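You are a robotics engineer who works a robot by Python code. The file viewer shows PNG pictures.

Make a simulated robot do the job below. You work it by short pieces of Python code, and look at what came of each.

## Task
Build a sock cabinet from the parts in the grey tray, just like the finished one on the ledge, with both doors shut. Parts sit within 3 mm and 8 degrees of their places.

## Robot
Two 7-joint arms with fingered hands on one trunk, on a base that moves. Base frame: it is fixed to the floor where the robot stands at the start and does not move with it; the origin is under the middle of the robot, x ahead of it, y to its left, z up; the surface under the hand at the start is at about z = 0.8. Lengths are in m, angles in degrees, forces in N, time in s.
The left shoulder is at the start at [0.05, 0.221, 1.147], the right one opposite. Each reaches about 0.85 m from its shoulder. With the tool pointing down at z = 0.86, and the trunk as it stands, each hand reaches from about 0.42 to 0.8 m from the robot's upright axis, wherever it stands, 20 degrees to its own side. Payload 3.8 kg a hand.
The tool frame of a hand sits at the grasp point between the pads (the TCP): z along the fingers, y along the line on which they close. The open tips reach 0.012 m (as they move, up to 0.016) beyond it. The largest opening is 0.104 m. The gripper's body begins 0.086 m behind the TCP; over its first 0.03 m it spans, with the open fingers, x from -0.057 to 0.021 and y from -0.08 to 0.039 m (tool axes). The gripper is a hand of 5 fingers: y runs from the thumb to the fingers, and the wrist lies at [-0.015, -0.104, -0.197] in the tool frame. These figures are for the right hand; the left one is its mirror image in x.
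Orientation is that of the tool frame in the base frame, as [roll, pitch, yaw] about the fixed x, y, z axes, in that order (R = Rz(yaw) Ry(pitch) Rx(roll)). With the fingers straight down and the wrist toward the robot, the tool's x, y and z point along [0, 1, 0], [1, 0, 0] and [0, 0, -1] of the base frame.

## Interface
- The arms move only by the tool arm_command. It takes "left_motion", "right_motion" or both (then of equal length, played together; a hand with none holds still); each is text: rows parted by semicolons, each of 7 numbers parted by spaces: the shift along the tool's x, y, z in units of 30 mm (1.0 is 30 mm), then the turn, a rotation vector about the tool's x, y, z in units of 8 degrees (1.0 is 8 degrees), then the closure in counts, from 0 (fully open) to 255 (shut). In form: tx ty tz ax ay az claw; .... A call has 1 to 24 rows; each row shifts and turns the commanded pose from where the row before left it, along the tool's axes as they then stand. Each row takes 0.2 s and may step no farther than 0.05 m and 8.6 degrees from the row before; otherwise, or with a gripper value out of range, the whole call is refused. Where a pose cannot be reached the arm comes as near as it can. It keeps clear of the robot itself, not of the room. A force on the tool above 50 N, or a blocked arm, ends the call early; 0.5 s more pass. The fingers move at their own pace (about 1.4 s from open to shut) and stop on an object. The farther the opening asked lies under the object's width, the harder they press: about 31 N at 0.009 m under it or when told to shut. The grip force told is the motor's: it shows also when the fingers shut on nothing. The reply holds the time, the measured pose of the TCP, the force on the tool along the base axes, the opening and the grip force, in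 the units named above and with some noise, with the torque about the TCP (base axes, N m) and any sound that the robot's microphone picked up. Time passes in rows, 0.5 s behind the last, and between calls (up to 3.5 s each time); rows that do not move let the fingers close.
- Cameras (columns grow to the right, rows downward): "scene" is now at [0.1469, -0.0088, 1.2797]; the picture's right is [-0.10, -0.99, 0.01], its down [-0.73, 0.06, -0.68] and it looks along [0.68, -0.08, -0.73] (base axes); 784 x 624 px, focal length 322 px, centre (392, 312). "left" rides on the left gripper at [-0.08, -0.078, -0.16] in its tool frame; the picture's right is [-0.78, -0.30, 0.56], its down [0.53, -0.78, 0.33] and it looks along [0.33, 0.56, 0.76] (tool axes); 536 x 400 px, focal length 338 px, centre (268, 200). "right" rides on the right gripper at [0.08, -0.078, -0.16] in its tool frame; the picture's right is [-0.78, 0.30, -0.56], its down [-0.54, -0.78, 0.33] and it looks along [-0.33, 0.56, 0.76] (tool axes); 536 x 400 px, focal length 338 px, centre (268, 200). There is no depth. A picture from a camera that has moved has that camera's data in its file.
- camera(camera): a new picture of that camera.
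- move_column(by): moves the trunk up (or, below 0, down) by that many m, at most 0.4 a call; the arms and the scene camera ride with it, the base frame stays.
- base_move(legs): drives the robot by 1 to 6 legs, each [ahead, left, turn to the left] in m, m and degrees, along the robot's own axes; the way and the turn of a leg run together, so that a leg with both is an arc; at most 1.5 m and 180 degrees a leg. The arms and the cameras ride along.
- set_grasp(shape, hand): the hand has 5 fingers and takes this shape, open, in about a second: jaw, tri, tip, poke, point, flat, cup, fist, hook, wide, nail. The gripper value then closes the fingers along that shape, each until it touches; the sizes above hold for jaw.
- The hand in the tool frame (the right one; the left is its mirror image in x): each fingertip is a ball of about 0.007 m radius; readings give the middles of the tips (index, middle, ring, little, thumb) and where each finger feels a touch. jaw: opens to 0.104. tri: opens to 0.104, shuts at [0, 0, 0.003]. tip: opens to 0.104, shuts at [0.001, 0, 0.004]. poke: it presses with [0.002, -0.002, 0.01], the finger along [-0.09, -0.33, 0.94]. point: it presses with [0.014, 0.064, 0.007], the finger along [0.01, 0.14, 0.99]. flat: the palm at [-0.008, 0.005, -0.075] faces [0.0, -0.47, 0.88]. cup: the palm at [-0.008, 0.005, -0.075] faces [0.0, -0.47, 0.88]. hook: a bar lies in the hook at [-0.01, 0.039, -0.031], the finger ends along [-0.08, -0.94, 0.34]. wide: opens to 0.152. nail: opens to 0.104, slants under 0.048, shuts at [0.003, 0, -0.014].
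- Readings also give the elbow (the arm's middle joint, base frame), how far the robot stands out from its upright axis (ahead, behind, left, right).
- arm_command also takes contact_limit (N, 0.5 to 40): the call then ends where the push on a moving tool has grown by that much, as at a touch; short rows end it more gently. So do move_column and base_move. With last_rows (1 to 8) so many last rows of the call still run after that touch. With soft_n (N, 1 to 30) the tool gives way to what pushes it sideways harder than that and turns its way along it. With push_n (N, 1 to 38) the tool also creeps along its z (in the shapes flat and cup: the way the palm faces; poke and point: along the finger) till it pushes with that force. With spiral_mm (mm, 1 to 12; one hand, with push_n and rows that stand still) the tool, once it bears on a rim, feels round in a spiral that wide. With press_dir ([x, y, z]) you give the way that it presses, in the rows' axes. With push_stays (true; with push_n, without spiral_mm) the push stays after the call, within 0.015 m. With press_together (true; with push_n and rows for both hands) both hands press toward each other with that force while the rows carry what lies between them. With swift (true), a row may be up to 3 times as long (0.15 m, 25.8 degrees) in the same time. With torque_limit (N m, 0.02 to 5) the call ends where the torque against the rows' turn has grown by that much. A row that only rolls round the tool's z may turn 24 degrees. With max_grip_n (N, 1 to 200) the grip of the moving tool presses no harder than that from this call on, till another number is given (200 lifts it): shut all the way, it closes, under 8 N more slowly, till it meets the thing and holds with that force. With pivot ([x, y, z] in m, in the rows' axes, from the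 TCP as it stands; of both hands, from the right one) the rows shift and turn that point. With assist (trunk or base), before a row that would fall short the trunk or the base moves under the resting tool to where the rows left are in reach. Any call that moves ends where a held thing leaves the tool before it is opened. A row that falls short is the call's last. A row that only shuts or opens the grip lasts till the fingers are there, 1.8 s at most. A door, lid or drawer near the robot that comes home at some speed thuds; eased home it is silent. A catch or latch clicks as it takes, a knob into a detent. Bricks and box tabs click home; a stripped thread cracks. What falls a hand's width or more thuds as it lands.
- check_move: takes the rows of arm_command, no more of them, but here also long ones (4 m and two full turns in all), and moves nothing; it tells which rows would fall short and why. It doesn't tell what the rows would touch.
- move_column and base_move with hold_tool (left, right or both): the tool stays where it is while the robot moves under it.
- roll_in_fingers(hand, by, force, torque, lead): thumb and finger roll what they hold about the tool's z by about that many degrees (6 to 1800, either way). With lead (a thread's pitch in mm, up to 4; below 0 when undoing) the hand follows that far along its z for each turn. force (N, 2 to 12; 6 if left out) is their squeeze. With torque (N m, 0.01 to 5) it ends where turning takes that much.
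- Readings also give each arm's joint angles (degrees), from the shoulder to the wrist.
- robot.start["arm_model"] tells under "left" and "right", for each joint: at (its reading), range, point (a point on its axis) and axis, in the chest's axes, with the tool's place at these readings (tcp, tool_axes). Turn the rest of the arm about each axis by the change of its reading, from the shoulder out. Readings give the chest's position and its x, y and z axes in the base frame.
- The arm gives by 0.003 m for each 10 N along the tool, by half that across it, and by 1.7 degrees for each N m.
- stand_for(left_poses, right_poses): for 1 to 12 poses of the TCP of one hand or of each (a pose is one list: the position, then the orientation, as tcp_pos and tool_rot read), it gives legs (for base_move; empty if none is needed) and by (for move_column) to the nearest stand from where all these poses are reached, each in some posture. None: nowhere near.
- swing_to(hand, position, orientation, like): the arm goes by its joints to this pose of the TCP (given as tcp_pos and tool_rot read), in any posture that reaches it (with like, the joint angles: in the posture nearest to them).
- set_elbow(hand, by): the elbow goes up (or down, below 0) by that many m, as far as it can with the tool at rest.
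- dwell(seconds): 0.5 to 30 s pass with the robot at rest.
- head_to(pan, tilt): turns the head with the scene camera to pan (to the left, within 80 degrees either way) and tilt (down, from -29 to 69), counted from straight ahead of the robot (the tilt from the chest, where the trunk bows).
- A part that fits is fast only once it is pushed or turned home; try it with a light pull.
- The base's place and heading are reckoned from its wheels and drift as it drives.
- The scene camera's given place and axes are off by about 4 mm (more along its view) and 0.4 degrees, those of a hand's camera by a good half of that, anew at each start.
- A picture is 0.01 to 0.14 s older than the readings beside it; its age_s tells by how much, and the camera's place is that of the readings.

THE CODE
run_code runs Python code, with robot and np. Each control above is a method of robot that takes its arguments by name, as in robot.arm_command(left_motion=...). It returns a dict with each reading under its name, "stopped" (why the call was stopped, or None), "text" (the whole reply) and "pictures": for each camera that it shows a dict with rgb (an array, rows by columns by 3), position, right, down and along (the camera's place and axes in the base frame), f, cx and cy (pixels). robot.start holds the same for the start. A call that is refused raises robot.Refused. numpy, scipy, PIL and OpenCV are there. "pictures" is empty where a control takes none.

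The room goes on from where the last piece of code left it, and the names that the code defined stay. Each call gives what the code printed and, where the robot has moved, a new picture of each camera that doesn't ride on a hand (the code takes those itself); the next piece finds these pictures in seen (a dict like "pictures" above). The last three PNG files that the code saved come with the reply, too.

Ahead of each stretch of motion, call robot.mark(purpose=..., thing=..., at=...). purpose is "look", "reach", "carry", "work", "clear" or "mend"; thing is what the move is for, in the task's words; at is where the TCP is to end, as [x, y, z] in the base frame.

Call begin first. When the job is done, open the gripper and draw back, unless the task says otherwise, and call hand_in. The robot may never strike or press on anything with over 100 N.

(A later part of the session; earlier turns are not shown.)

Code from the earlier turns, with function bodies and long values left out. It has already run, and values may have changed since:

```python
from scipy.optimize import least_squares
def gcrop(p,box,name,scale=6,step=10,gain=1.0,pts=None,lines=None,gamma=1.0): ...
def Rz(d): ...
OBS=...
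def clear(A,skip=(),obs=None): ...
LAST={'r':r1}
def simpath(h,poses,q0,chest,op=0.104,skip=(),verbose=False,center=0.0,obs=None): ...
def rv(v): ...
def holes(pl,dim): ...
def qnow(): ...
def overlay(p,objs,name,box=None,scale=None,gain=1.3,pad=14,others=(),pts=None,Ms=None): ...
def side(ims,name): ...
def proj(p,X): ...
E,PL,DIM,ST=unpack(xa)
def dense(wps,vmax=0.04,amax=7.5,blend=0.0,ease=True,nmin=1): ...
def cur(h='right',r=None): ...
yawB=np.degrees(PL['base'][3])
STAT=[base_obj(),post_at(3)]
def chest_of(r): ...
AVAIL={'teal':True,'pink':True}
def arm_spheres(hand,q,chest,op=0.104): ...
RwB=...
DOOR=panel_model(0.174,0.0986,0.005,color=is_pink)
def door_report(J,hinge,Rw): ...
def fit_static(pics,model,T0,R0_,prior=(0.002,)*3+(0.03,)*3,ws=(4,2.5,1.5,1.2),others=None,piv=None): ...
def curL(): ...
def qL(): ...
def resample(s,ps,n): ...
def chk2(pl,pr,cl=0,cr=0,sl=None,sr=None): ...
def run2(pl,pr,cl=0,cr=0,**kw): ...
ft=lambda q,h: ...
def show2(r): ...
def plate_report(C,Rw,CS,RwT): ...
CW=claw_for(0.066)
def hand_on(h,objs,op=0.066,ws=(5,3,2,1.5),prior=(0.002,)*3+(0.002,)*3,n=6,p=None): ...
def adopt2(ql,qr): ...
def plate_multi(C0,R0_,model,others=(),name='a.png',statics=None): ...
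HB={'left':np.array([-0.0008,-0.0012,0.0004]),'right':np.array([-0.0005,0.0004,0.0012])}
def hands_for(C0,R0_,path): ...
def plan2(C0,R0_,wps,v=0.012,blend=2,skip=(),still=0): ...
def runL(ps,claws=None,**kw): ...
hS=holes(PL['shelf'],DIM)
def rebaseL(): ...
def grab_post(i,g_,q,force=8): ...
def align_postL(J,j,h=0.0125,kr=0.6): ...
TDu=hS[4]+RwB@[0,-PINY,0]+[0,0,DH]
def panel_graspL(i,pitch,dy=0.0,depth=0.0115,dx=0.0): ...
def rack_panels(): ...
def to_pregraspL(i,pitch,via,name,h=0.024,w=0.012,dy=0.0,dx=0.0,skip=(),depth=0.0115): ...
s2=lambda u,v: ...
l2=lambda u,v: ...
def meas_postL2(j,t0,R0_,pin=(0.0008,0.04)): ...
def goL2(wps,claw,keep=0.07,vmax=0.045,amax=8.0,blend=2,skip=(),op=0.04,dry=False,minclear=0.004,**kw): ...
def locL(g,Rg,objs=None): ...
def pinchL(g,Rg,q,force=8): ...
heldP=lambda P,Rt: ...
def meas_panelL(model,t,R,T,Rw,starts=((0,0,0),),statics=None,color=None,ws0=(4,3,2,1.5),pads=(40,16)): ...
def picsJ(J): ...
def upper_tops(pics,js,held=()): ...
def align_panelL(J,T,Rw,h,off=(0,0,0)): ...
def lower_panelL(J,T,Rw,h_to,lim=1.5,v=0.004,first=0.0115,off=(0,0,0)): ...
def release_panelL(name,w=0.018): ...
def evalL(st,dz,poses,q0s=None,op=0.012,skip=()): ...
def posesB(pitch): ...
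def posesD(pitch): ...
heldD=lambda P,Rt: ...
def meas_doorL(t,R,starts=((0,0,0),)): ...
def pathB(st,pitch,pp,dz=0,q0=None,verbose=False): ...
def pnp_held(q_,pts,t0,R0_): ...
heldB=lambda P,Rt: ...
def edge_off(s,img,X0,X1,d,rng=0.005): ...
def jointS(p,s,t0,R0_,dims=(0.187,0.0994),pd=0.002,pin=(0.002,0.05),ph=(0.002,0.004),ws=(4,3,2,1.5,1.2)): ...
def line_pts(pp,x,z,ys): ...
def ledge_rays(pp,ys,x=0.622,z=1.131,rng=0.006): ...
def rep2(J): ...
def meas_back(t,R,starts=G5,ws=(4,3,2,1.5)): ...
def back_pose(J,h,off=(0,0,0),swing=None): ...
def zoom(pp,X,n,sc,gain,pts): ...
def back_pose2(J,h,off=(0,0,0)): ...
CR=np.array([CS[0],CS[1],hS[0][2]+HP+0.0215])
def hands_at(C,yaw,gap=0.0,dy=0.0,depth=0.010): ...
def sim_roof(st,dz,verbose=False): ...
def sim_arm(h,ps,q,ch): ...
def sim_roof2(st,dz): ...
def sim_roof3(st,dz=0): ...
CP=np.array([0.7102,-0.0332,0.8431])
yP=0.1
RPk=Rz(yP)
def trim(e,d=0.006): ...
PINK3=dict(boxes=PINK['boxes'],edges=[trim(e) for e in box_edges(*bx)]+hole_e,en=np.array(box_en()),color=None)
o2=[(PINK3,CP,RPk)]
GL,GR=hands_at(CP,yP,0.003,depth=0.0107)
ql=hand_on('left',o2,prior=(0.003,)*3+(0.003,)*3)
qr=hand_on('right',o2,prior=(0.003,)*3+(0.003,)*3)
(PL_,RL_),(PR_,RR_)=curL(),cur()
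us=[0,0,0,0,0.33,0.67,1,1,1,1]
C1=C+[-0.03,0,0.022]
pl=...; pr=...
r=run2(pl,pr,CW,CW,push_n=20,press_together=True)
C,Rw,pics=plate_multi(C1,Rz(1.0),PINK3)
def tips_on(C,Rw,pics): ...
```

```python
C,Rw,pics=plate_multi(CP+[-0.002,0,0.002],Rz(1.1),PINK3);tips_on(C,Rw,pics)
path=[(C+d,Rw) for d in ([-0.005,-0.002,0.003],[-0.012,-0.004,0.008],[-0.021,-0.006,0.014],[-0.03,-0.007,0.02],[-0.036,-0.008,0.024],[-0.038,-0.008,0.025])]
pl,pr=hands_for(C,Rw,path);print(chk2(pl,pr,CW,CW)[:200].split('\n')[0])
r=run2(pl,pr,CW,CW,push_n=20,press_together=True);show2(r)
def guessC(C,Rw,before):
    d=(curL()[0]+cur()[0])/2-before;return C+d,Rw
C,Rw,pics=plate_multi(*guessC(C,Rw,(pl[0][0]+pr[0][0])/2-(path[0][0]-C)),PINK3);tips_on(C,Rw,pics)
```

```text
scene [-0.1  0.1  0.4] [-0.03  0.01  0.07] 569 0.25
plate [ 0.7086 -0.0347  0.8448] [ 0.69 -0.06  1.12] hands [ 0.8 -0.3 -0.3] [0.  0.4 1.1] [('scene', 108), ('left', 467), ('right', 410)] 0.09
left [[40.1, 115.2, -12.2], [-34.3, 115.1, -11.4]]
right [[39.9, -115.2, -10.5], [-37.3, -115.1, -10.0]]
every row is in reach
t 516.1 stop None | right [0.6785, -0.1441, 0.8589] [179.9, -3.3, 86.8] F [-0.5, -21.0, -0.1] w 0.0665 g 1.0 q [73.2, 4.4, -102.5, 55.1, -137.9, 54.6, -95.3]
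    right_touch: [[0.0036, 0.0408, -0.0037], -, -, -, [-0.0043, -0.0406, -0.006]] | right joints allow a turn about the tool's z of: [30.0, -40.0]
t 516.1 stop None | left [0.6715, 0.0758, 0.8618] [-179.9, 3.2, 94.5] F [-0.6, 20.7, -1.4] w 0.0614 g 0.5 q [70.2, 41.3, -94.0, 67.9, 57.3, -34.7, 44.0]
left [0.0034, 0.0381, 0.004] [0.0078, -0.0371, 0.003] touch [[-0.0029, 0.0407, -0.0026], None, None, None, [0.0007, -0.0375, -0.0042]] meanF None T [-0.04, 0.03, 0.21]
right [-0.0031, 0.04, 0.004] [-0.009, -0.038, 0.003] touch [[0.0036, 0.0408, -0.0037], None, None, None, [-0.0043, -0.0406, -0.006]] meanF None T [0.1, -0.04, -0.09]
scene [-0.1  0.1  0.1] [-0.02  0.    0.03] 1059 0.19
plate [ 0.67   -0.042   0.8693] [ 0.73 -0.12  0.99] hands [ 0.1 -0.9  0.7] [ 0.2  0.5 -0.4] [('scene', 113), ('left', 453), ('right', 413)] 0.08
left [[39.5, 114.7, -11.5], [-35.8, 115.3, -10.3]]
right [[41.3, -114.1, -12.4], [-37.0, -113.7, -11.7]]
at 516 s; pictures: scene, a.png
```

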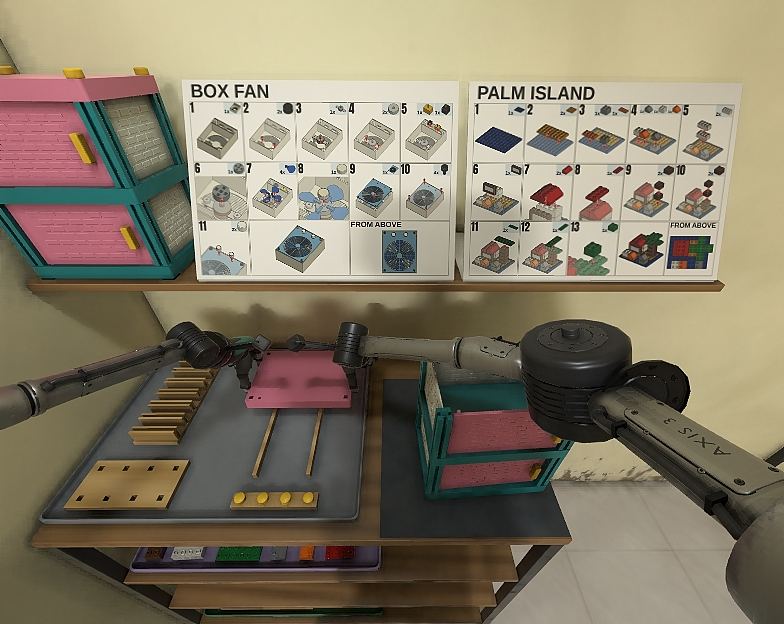

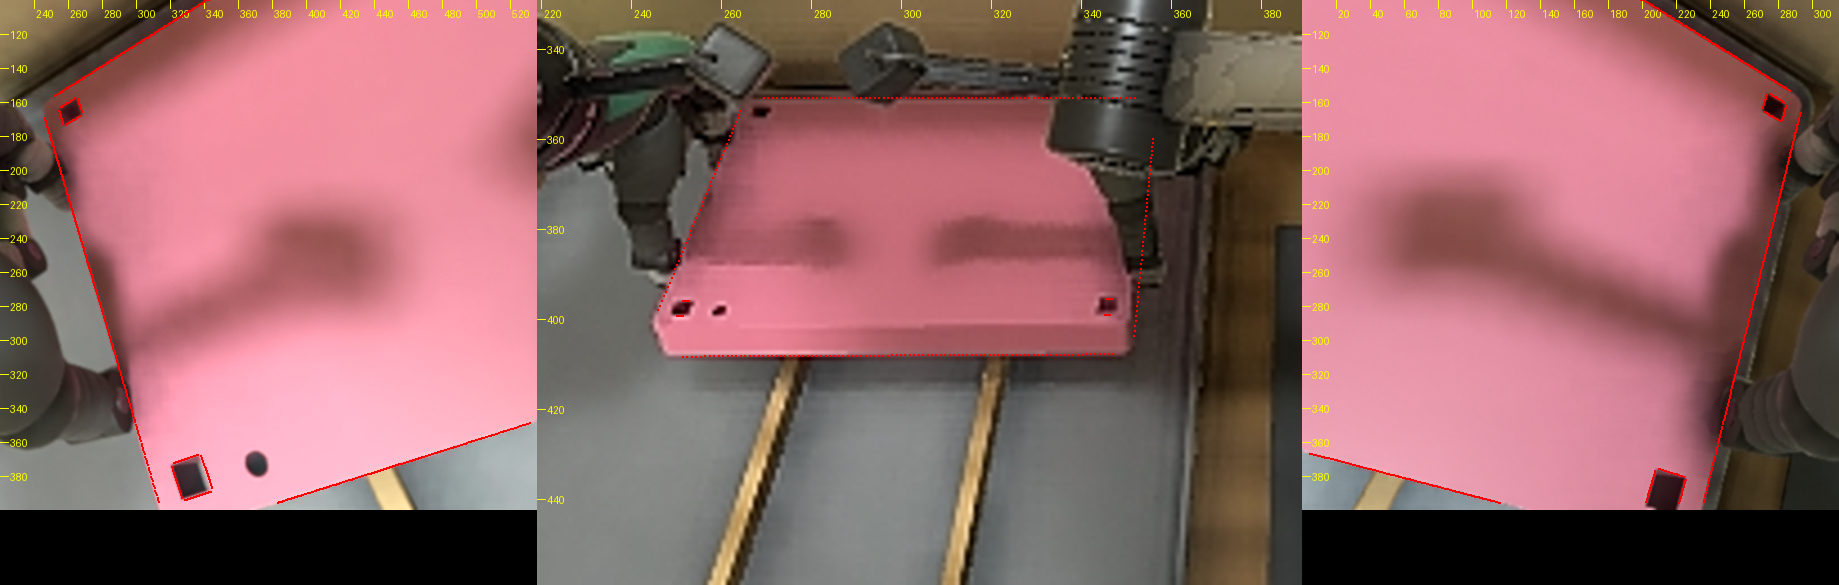

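```python
C1=np.array([0.522,-0.085,1.098]);R1_=Rz(2.5)
pl,pr=plan2(C,Rw,[(np.array([0.635,-0.043,0.892]),Rz(1.2)),(np.array([0.548,-0.048,0.98]),Rz(1.7)),(C1,R1_)],v=0.0135,blend=2.5,skip=('tray_rim',))
print(len(pl));_=simpath('right',pr[1::3],qnow(),chest_of(LAST['r']),op=0.066,verbose=True);_=simpath('left',pl[1::3],qL(),chest_of(LAST['r']),op=0.066,verbose=True)
```

```text
rows 25 plate {}
left {} ('err', np.float64(0.0), 'margin', 20, array([ 88.,  70., -84., 124.,  61., -69.,  59.]))
right {} ('err', np.float64(0.0), 'margin', 24, array([  94.,   30.,  -91.,  114., -126.,   88.,  -86.]))
Traceback (most recent call last):
  File "code282", line 2, in <module>
    pl,pr=plan2(C,Rw,[(np.array([0.635,-0.043,0.892]),Rz(1.2)),(np.array([0.548,-0.048,0.98]),Rz(1.7)),(C1,R1_)],v=0.0135,blend=2.5,skip=('tray_rim',))
          ~~~~~^^^^^^^^^^^^^^^^^^^^^^^^^^^^^^^^^^^^^^^^^^^^^^^^^^^^^^^^^^^^^^^^^^^^^^^^^^^^^^^^^^^^^^^^^^^^^^^^^^^^^^^^^^^^^^^^^^^^^^^^^^^^^^^^^^^^^^^^
  File "code154", line 18, in plan2
    print(chk2(pl,pr,CW,CW)[:30].split('\n')[0]);return pl+[pl[-1]]*still,pr+[pr[-1]]*still
          ~~~~^^^^^^^^^^^^^
  File "code133", line 18, in chk2
    o=robot.check_move(left_motion=rows_from(*(sl or curL()),pl,cl),right_motion=rows_from(*(sr or cur()),pr,cr));return o['text'][:400]
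Refused: the rows must be a list of 1 to 24 entries
at 516 s; pictures: none, as the robot has not moved
```

```python
pl,pr=plan2(C,Rw,[(np.array([0.635,-0.043,0.892]),Rz(1.2)),(np.array([0.548,-0.048,0.98]),Rz(1.7)),(C1,R1_)],v=0.0141,blend=2.5,skip=('tray_rim',))
assert len(pl)<=24
b4=(curL()[0]+cur()[0])/2
r=run2(pl,pr,CW,CW,push_n=20,press_together=True);show2(r);print(r['left_elbow'])
C,Rw,pics=plate_multi(guessC(C,Rw,b4)[0],R1_,PINK3);tips_on(C,Rw,pics)
```

```text
rows 24 plate {}
left {} ('err', np.float64(0.0), 'margin', 20, array([ 88.,  70., -84., 124.,  61., -69.,  59.]))
right {} ('err', np.float64(0.0), 'margin', 24, array([  94.,   30.,  -91.,  114., -126.,   88.,  -86.]))
every row is in reach
t 521.2 stop None | right [0.5314, -0.1869, 1.0889] [-180.0, -3.5, 88.2] F [0.9, -20.9, -1.3] w 0.0646 g 0.3 q [94.3, 29.7, -91.5, 114.6, -125.3, 88.0, -84.8]
    right_touch: [[0.0031, 0.0413, -0.0018], -, -, -, [-0.0043, -0.0409, -0.005]] | right joints allow a turn about the tool's z of: [300.0, -60.0]
t 521.2 stop None | left [0.5197, 0.0326, 1.0888] [-179.9, 3.7, 95.8] F [-0.3, 19.6, -1.4] w 0.0621 g 0.8 q [82.8, 71.0, -79.4, 124.3, 60.4, -69.1, 58.3]
left [0.0037, 0.0385, 0.0042] [0.0078, -0.0371, 0.003] touch [[-0.0032, 0.0403, -0.003], None, None, None, [0.0022, -0.0392, -0.0043]] meanF None T [-0.08, 0.04, 0.2]
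right [-0.0037, 0.0401, 0.003] [-0.0099, -0.0395, 0.0022] touch [[0.0031, 0.0413, -0.0018], None, None, None, [-0.0043, -0.0409, -0.005]] meanF None T [0.06, -0.02, -0.12]
[0.1671, 0.2677, 1.2642]
scene [-0.5  0.3  0.4] [-0.02 -0.03  0.02] 1531 0.22
plate [ 0.5216 -0.0839  1.0971] [-0.2  -0.28  2.03] hands [ 0.2  0.6 -0.9] [-0.7  0.4  1.2] [('scene', 239), ('left', 455), ('right', 417)] 0.08
left [[39.7, 116.6, -13.2], [-36.0, 116.3, -11.7]]
right [[40.5, -114.6, -10.2], [-39.3, -114.8, -9.3]]
at 521 s; pictures: scene, a.png
```

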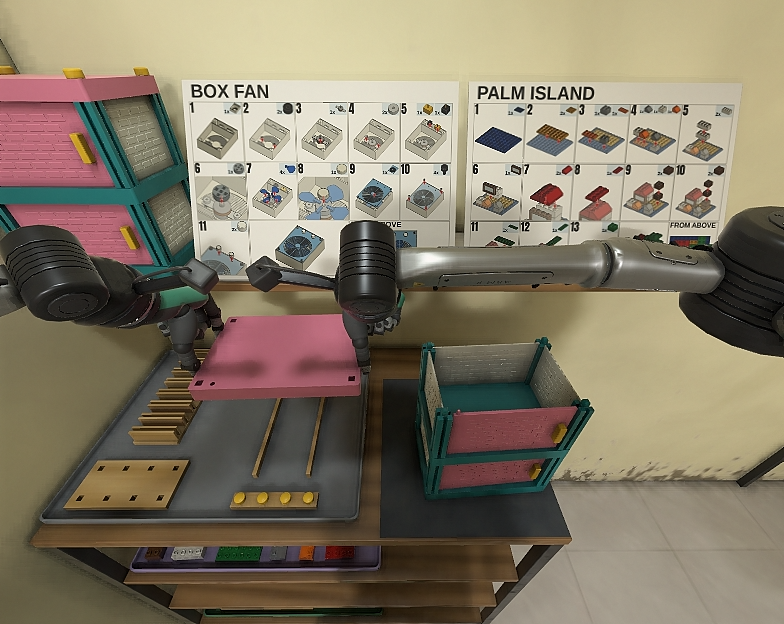

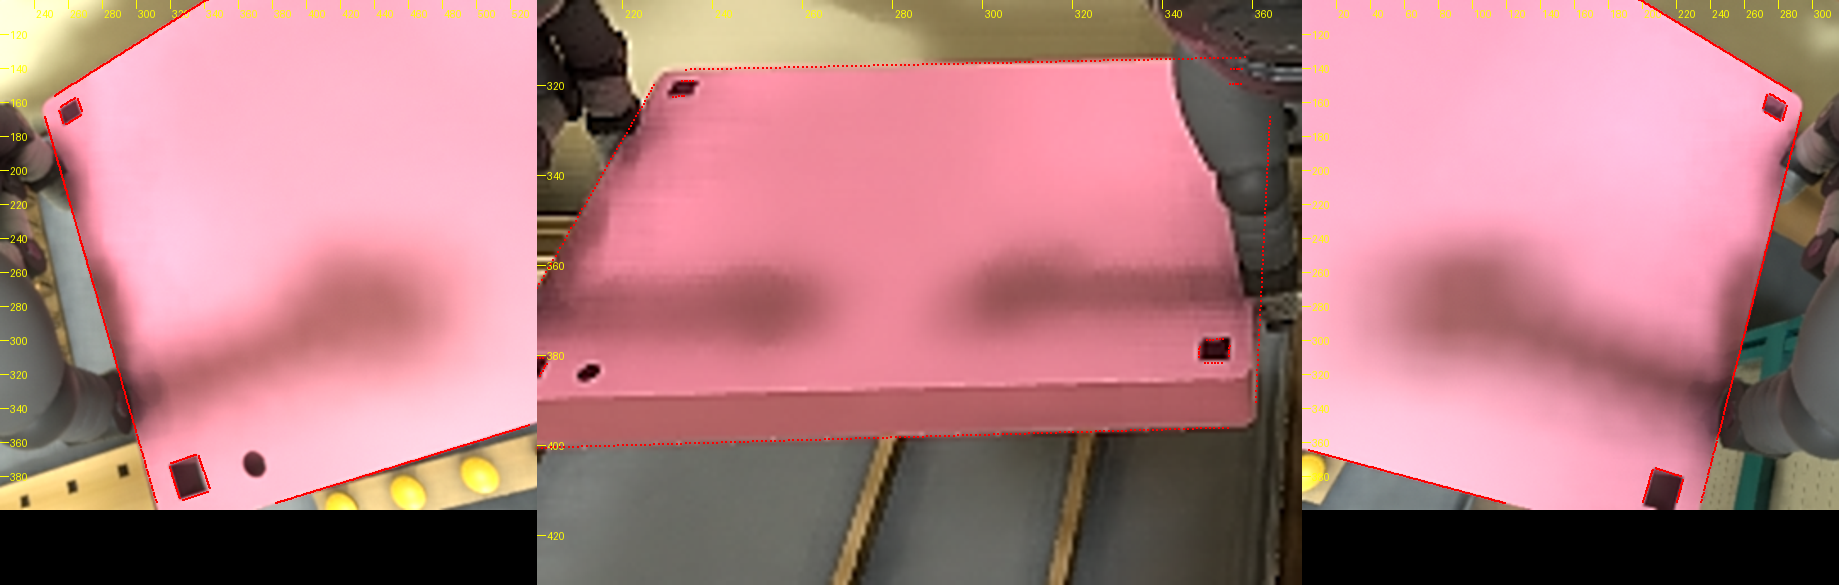

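```python
s=pics[0];tops=upper_tops([s],(0,1,2,3))
o=fit_static([s],DOOR,TDu,RwB,prior=(0.001,)*3+(0.02,)*3,others=[o_ for i,o_ in enumerate(STAT) if i not in(9,16)]);door_report(o,hS[4],RwB)
pl,pr=plan2(C,Rw,[(np.array([0.517,-0.16,1.101]),Rz(3.0)),(CR+[0,0.03,0.027],Rz(3.9)),(CR+[0,0,0.02],RwB,0.01)],v=0.0152,blend=2.5,skip=('tray_rim',))
assert len(pl)<=24
b4=(curL()[0]+cur()[0])/2
r=run2(pl,pr,CW,CW,push_n=20,press_together=True);show2(r)
C,Rw,pics=plate_multi(guessC(C,Rw,b4)[0],RwB,PINK3);tips_on(C,Rw,pics);d=plate_report(C,Rw,CR,RwB)
```

```text
0 top offset (back,left) mm [-0.1 -0.1] twist 0.1 210 0.2 [0.3  0.49]
1 top offset (back,left) mm [ 0.2 -0.1] twist 0.3 149 0.12 [0.46 0.45]
2 top offset (back,left) mm [0.3 0.1] twist 0.3 113 0.29 [0.47 0.8 ]
3 top offset (back,left) mm [-0.2 -0.6] twist 1.0 64 0.15 [0.81 0.92]
fit n 164 med 0.2 d [-0.1 -0.1 -0. ] [ 0.   -0.07 -0.28]
pin tip [ 0.4 -0.1 -9. ] top pin [ 0.3 -0.1 98.6] right bottom [  -0.4 -168.2   -0. ] right top [  -0.5 -168.2   98.6]
rows 25 plate {'post3_1': 0.02, 'peg3_1': 0.01, 'post2_1': 0.02, 'peg2_1': 0.01, 'post1_1': 0.02, 'peg1_1': 0.01, 'post0_1': 0.02, 'peg0_1': 0.01, 'sideR1': 0.02, 'sideL1': 0.02, 'door1': 0.021, 'back1': 0.021}
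left {'peg2_1': 0.02, 'peg0_1': 0.024, 'sideL1': 0.022} ('err', np.float64(0.0), 'margin', 18, array([ 86.,  12., -85., 106.,  49., -94.,  93.]))
right {'peg3_1': 0.021, 'peg2_1': 0.02, 'peg1_1': 0.024, 'sideR1': 0.022} ('err', np.float64(0.0), 'margin', 11, array([  94.,   93.,  -92.,  131., -115.,   62., -129.]))
Traceback (most recent call last):
  File "code284", line 3, in <module>
    pl,pr=plan2(C,Rw,[(np.array([0.517,-0.16,1.101]),Rz(3.0)),(CR+[0,0.03,0.027],Rz(3.9)),(CR+[0,0,0.02],RwB,0.01)],v=0.0152,blend=2.5,skip=('tray_rim',))
          ~~~~~^^^^^^^^^^^^^^^^^^^^^^^^^^^^^^^^^^^^^^^^^^^^^^^^^^^^^^^^^^^^^^^^^^^^^^^^^^^^^^^^^^^^^^^^^^^^^^^^^^^^^^^^^^^^^^^^^^^^^^^^^^^^^^^^^^^^^^^^^^^
  File "code154", line 18, in plan2
    print(chk2(pl,pr,CW,CW)[:30].split('\n')[0]);return pl+[pl[-1]]*still,pr+[pr[-1]]*still
          ~~~~^^^^^^^^^^^^^
  File "code133", line 18, in chk2
    o=robot.check_move(left_motion=rows_from(*(sl or curL()),pl,cl),right_motion=rows_from(*(sr or cur()),pr,cr));return o['text'][:400]
Refused: the rows must be a list of 1 to 24 entries
at 521 s; pictures: none, as the robot has not moved
```

```python
pl,pr=plan2(C,Rw,[(np.array([0.517,-0.16,1.101]),Rz(3.0)),(CR+[0,0.022,0.025],Rz(3.9)),(CR+[0,0,0.02],RwB,0.011)],v=0.0156,blend=2.5,skip=('tray_rim',))
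assert len(pl)<=24
b4=(curL()[0]+cur()[0])/2
r=run2(pl,pr,CW,CW,push_n=20,press_together=True);show2(r)
C,Rw,pics=plate_multi(guessC(C,Rw,b4)[0],RwB,PINK3);tips_on(C,Rw,pics);d=plate_report(C,Rw,CR,RwB)
```

```text
rows 24 plate {'post3_1': 0.02, 'peg3_1': 0.01, 'post2_1': 0.02, 'peg2_1': 0.01, 'post1_1': 0.02, 'peg1_1': 0.01, 'post0_1': 0.02, 'peg0_1': 0.01, 'sideR1': 0.02, 'sideL1': 0.02, 'door1': 0.021, 'back1': 0.021}
left {'peg2_1': 0.02, 'peg0_1': 0.024, 'sideL1': 0.022} ('err', np.float64(0.0), 'margin', 18, array([ 86.,  12., -85., 106.,  49., -94.,  93.]))
right {'peg3_1': 0.021, 'peg2_1': 0.02, 'peg1_1': 0.024, 'sideR1': 0.022} ('err', np.float64(0.0), 'margin', 11, array([  94.,   93.,  -92.,  131., -115.,   62., -129.]))
every row is in reach
t 526.5 stop None | right [0.5323, -0.5146, 1.0839] [-179.8, -3.9, 90.9] F [0.1, -0.4, 1.1] w 0.065 g 0.1 q [89.7, 93.8, -88.2, 129.6, -114.0, 60.6, -131.3]
    right joints allow a turn about the tool's z of: [320.0, -20.0]
t 526.5 stop None | left [0.5013, -0.2812, 1.0932] [-179.7, 4.4, 96.8] F [1.4, 2.1, 11.3] w 0.0629 g 0.0 q [83.3, 13.5, -81.5, 109.5, 47.1, -96.8, 91.6]
left [0.0005, 0.039, 0.0041] [0.0008, -0.0387, 0.0026] touch [[-0.003, 0.0425, 0.0107], None, None, None, [0.0013, -0.0439, 0.011]] meanF None T [-0.02, 0.17, 0.07]
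right [0.0001, 0.0404, 0.0042] [-0.0004, -0.041, 0.0033] touch None meanF None T [0.0, -0.01, 0.05]
scene [-0.3 -0.3 -0. ] [ 0.01 -0.04 -0.03] 1084 0.22
plate [ 0.5115 -0.4026  1.0917] [2.55 3.73 7.31] hands [ 1.1  2.7 -0.3] [-0.5 -3.1  1. ] [('scene', 102), ('left', 206), ('right', 113)] 0.27
left [[39.6, 114.3, -5.4], [-38.0, 116.1, -8.6]]
right [[38.6, -121.7, -2.3], [-42.2, -112.8, -6.8]]
holes FL FR BL BR hinge (mm)
 [[-6.9 -2.  28.9]
 [ 4.1 -1.5 19.3]
 [-7.4  5.5 21. ]
 [ 3.7  6.  11.4]
 [-5.9 -2.1 28.1]]
at 527 s; pictures: scene, a.png
```

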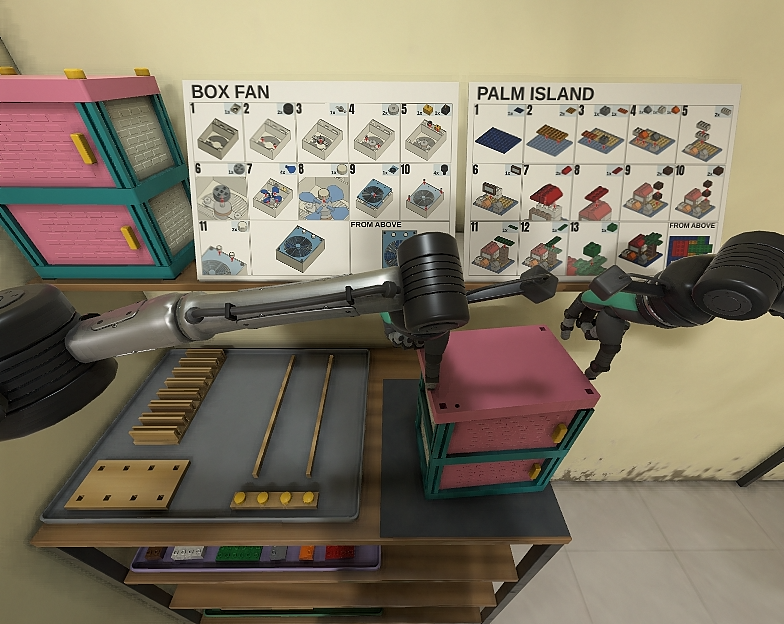

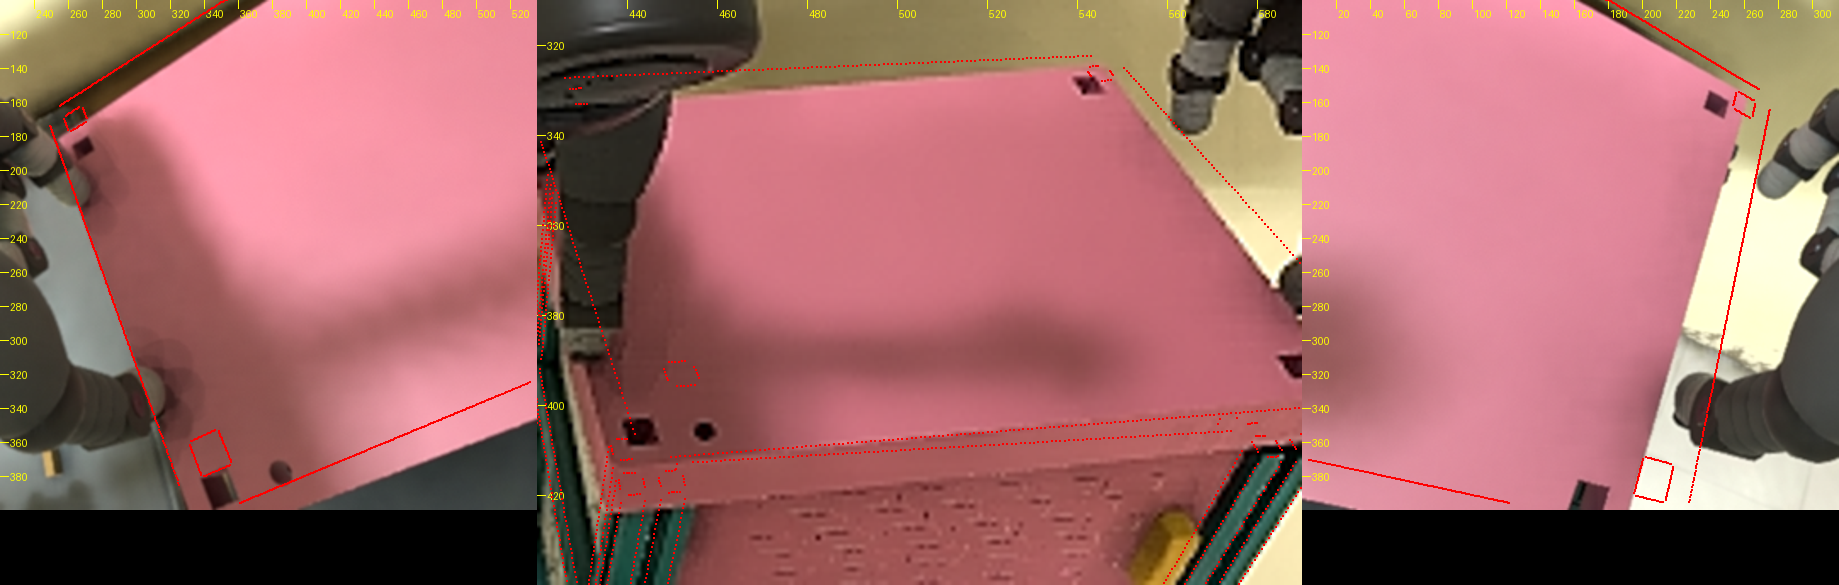

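```python
print(r['text'][:1500])
s=pics[0];pL,pR=pics[1],pics[2]
gcrop(s,(400,300,620,510),'a.png',scale=5,gain=1.4)
side([gcrop(pL,(180,80,536,400),None,scale=2.6,gain=1.1,step=20),gcrop(pR,(0,80,356,400),None,scale=2.6,gain=1.1,step=20)],'b.png')
```

```text
time_s: 526.5
left_tcp_pos: [0.5013, -0.2812, 1.0932]
left_tool_rot: [-179.7, 4.4, 96.8]
left_ft_force: [1.4, 2.1, 11.3]
left_ft_torque: [-0.02, 0.17, 0.07]
left_grip_width: 0.0629
left_grip_force: 0.0
left_shape: tip
left_fingertips: [[0.0005, 0.039, 0.0041], [0.0095, -0.0028, -0.0472], [0.0254, -0.0072, -0.0553], [0.0374, -0.008, -0.0619], [0.0008, -0.0387, 0.0026]]
left_touch: [[-0.003, 0.0425, 0.0107], -, -, -, [0.0013, -0.0439, 0.011]]
left_joint angles: [83.3, 13.5, -81.5, 109.5, 47.1, -96.8, 91.6]
left_elbow: [0.3572, 0.0578, 1.2414]
right_tcp_pos: [0.5323, -0.5146, 1.0839]
right_tool_rot: [-179.8, -3.9, 90.9]
right_ft_force: [0.1, -0.4, 1.1]
right_ft_torque: [0.0, -0.01, 0.05]
right_grip_width: 0.065
right_grip_force: 0.1
right_shape: tip
right_fingertips: [[0.0001, 0.0404, 0.0042], [-0.0088, -0.0044, -0.0471], [-0.0257, -0.0072, -0.0551], [-0.0361, -0.0087, -0.062], [-0.0004, -0.041, 0.0033]]
right_joint angles: [89.7, 93.8, -88.2, 129.6, -114.0, 60.6, -131.3]
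right_elbow: [0.1654, -0.7435, 1.2798]
left joints allow a turn about the tool's z of: [230.0, -100.0]
right joints allow a turn about the tool's z of: [320.0, -20.0]
trunk travel left (down, up): [-0.352, 0.105]
robot x, y, heading: [0.0811, -0.2337, 6.2]
stands out: [0.475, 0.328, 0.35, 0.58]
chest position: [0.059, -0.2346, 1.2809]
chest axes: [[0.9936, 0.1091, -0.0299], [-0.1092, 0.994, -0.0004], [0.0297, 0.0037, 0.9996]]
head pan, tilt: [-6.1, 36.0]
stops so far: 1
at 527 s; pictures: a.png, b.png
```

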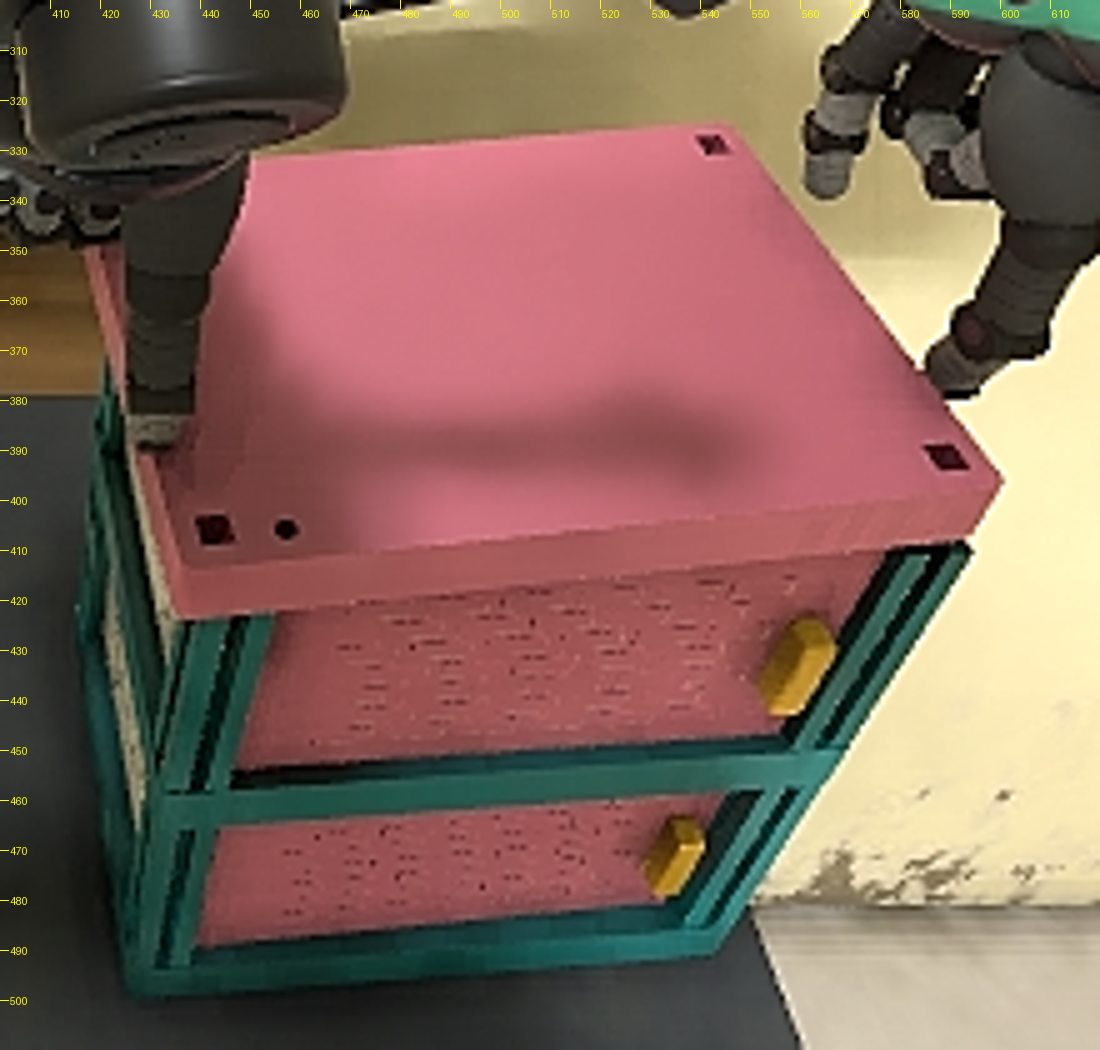

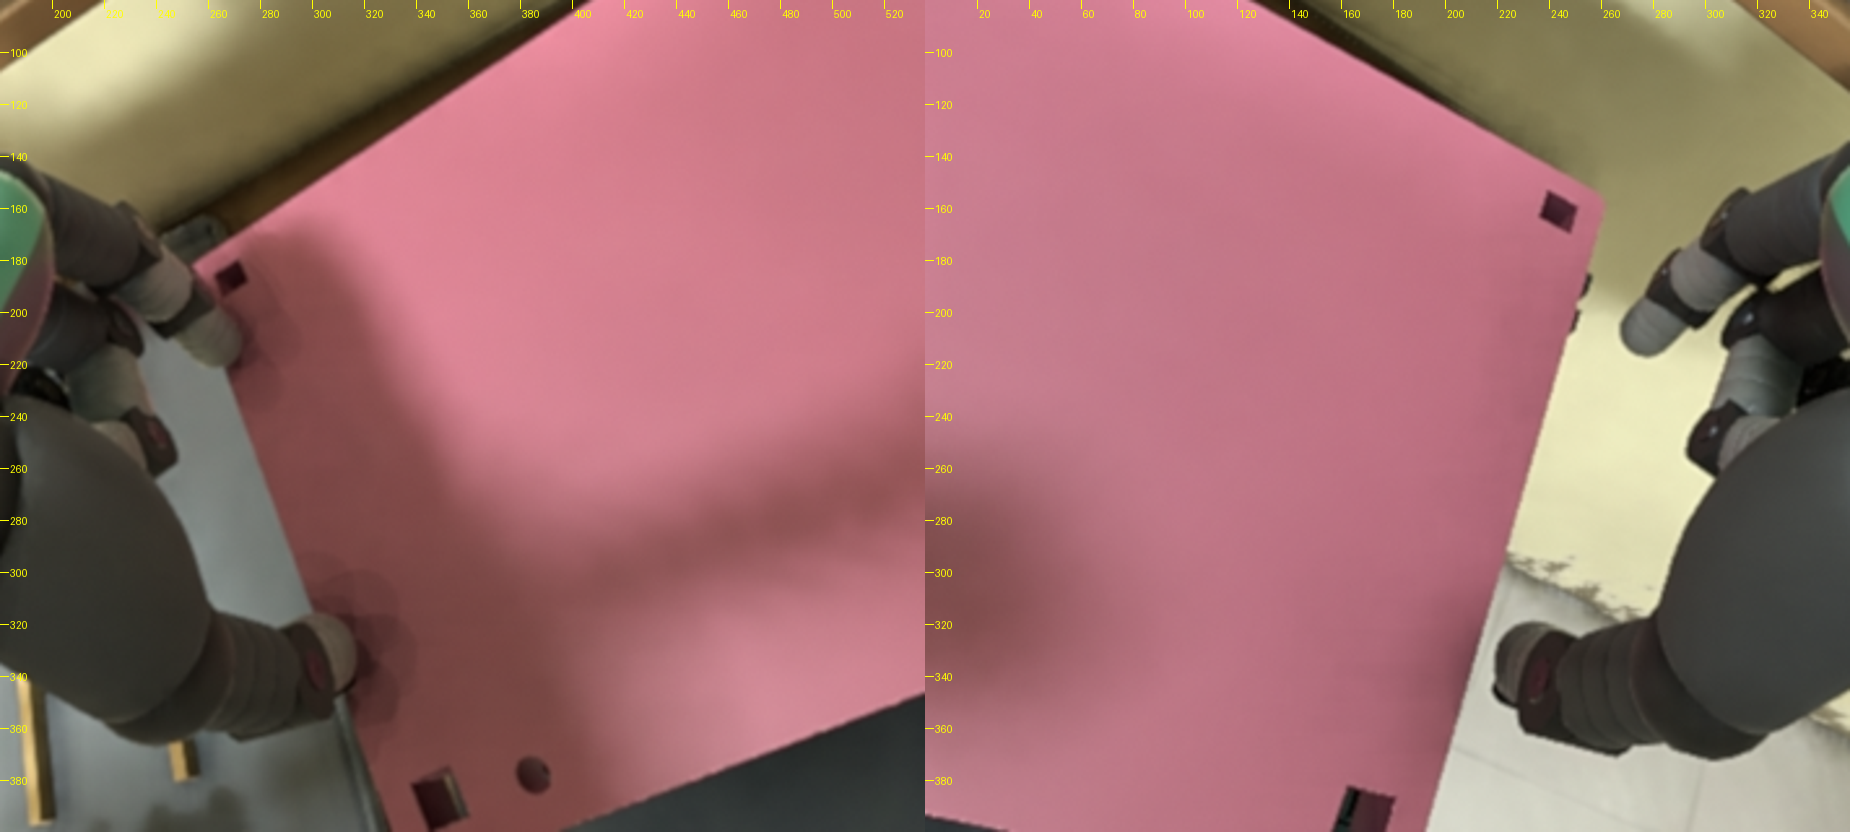

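```python
H1=holes([0,0,0,0],DIM);sp=lambda u,v:(400+u/5,300+v/5)
obs=[(s,H1[0],sp(215,529)),(s,H1[1],sp(946,457)),(s,H1[3],sp(713,145)),(s,H1[4],sp(286,529)),(pL,H1[2],(180+230/2.6,80+276/2.6)),(pL,H1[4],(180+534/2.6,80+775/2.6)),(pL,H1[0],(180+440/2.6,80+799/2.6)),(pR,H1[3],((1559-925)/2.6,80+211/2.6))]
f=lambda x:np.concatenate([proj(p_,CR+x[:3]+rv(x[3:])@RwB@h)[0]-uv for p_,h,uv in obs])
sol=least_squares(f,np.zeros(6),x_scale=0.001);print(sol.x[:3]*1000,np.degrees(sol.x[3:]),f(sol.x).round(1))
C,Rw,pics=plate_multi(CR+sol.x[:3],rv(sol.x[3:])@RwB,PINK3,statics=STAT[:10]);d=plate_report(C,Rw,CR,RwB);tips_on(C,Rw,pics)
s=pics[0];tops=upper_tops([s],(0,1,2,3),[(PINK3,C,Rw)])
o=fit_static([s],DOOR,TDu,RwB,prior=(0.002,)*3+(0.04,)*3,others=[o_ for i,o_ in enumerate(STAT) if i not in(9,16)]+[(PINK3,C,Rw)]);door_report(o,hS[4],RwB)
overlay(s,STAT+[(PINK3,C,Rw)],'b.png',box=(400,300,620,510),scale=5,gain=1.4)
```

```text
[-7.8517  9.4054 12.0673] [-0.4079 -0.3852  2.3222] [ 0.4  0.2  0.2  0.4  0.7 -0.1  0.5  0.  -0.   0.3 -0.2 -0.4 -0.1  0.1 -0.3 -0.2]
scene [-0.2 -0.  -0.2] [-0.01 -0.03 -0.01] 824 0.21
plate [ 0.5029 -0.3934  1.0847] [-0.35  0.06  6.38] hands [ 0.2 -2.6  0. ] [-0.2 -0.5  1.8] [('scene', 263), ('left', 424), ('right', 440)] 0.14
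holes FL FR BL BR hinge (mm)
 [[-12.2   7.9  12.6]
 [ -4.    8.1  13.8]
 [-12.3  13.2  12.4]
 [ -4.1  13.3  13.6]
 [-11.5   7.8  12.7]]
left [[45.0, 105.1, 5.4], [-32.7, 105.6, 7.0]]
right [[47.7, -130.8, -4.3], [-33.4, -123.1, -3.5]]
0 top offset (back,left) mm [-0.3 -0.5] twist 0.0 132 0.61 [0.67 1.44]
1 top offset (back,left) mm [ 0.1 -0.4] twist 0.9 125 0.11 [0.87 0.8 ]
2 top offset (back,left) mm [-0.  -0.2] twist 0.2 19 0.43 [1.43 1.48]
Traceback (most recent call last):
  File "code217", line 10, in upper_tops
    x,info=fit(b,np.zeros(3),pics,ws=(2,1.5,1.2),prior=(0.015,0.015,0.03),others=oth)
           ~~~^^^^^^^^^^^^^^^^^^^^^^^^^^^^^^^^^^^^^^^^^^^^^^^^^^^^^^^^^^^^^^^^^^^^^^^
  File "code31", line 90, in fit
    s=least_squares(full,x,x_scale=0.001,max_nfev=25);x=s.x
  File "code31", line 88, in full
    r=res(x);r=np.sign(r)*np.sqrt(np.log1p(r*r))*0.4
  File "code31", line 86, in res
    return np.concatenate(out)
           ~~~~~~~~~~~~~~^^^^^
ValueError: need at least one array to concatenate
at 527 s; pictures: a.png
```

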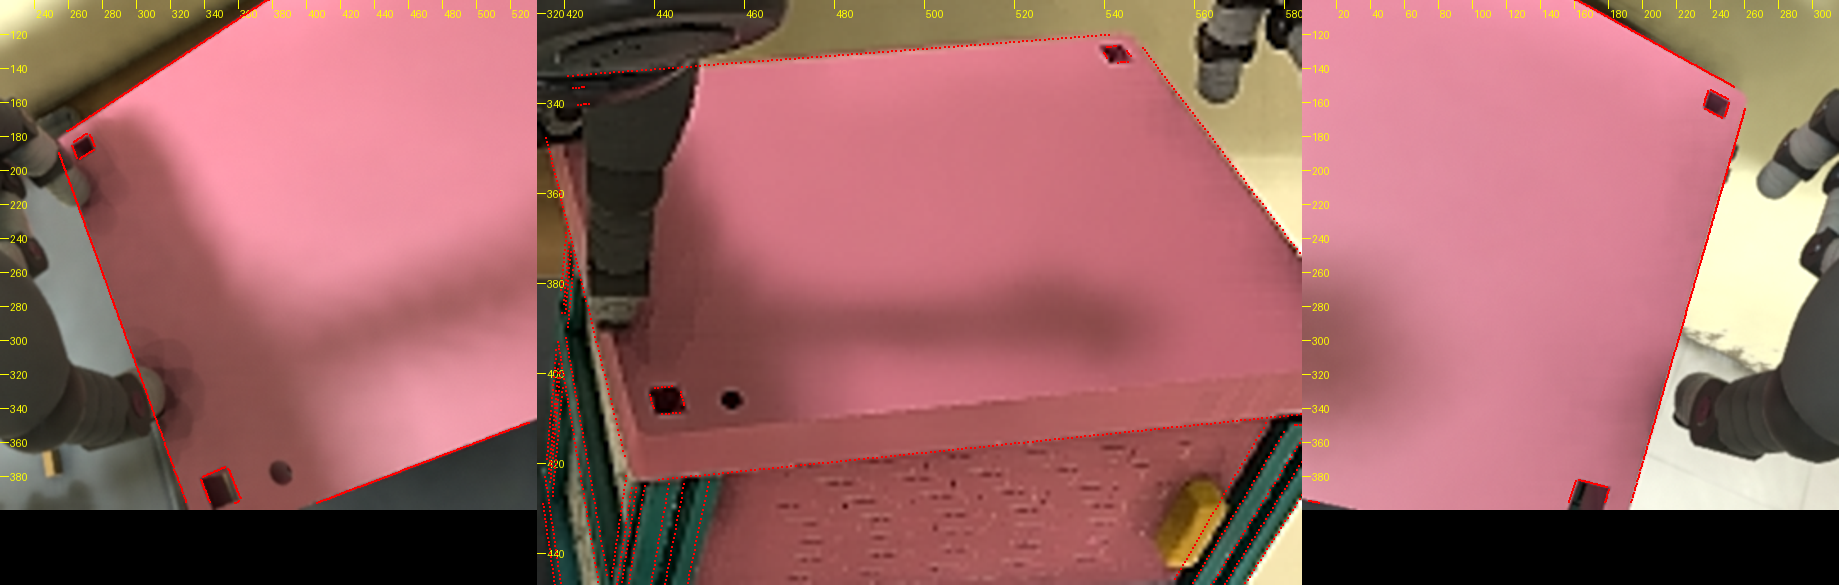

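```python
rebaseL();P,R=curL()
robot.mark(purpose="mend",thing="pink roof that slipped onto the pegs",at=[float(v) for v in P+[0,0.016,0.006]])
r=runL([(P+[0,0,0.002],R),(P+[0,0,0.0045],R),(P+[0,0.002,0.008],R),(P+[-0.001,0.009,0.009],R),(P+[-0.002,0.017,0.008],R)],CW)
C,Rw,pics=plate_multi(C,Rw,PINK3,statics=STAT[:10]);d=plate_report(C,Rw,CR,RwB);tips_on(C,Rw,pics)
s=pics[0];tops=upper_tops([s],(0,1),[(PINK3,C,Rw)])
o=fit_static([s],DOOR,TDu,RwB,prior=(0.002,)*3+(0.04,)*3,others=[o_ for i,o_ in enumerate(STAT) if i not in(9,16)]+[(PINK3,C,Rw)]);door_report(o,hS[4],RwB)
overlay(s,STAT+[(PINK3,C,Rw)],'b.png',box=(400,300,620,510),scale=5,gain=1.4)
```

```text
t 528.0 stop None | left [0.5002, -0.2645, 1.0941] [-179.8, 4.3, 96.7] F [-0.1, 0.6, -0.2] w 0.0673 g 0.0 q [83.0, 16.7, -80.8, 112.2, 47.4, -96.9, 90.8]
scene [-0.2 -0.  -0.1] [-0.02 -0.02  0.01] 779 0.21
plate [ 0.5041 -0.3931  1.0836] [ 0.22 -0.08  6.29] hands [-0.8 -1.7  0.1] [0.6 0.  1.1] [('scene', 265), ('left', 516), ('right', 441)] 0.15
holes FL FR BL BR hinge (mm)
 [[-10.8   8.5  12.3]
 [ -2.9   8.7  11.6]
 [-10.9  13.6  12.5]
 [ -3.   13.7  11.8]
 [-10.    8.4  12.2]]
left [[43.8, 122.0, 6.0], [-36.8, 122.3, 8.1]]
right [[48.5, -130.6, -2.8], [-32.6, -123.1, -1.5]]
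0 top offset (back,left) mm [-0.2 -0.5] twist 0.7 144 0.2 [0.58 1.42]
1 top offset (back,left) mm [ 0.5 -0. ] twist 0.5 123 0.11 [0.83 0.77]
fit n 81 med 0.18 d [-0.2 -0.2  0. ] [-0.18 -0.06 -0.23]
pin tip [ 0.2 -0.6 -9.2] top pin [ 0.1 -0.2 98.4] right bottom [  -0.5 -168.6    0.3] right top [  -0.5 -168.3   98.9]
at 528 s; pictures: scene, a.png, b.png
```

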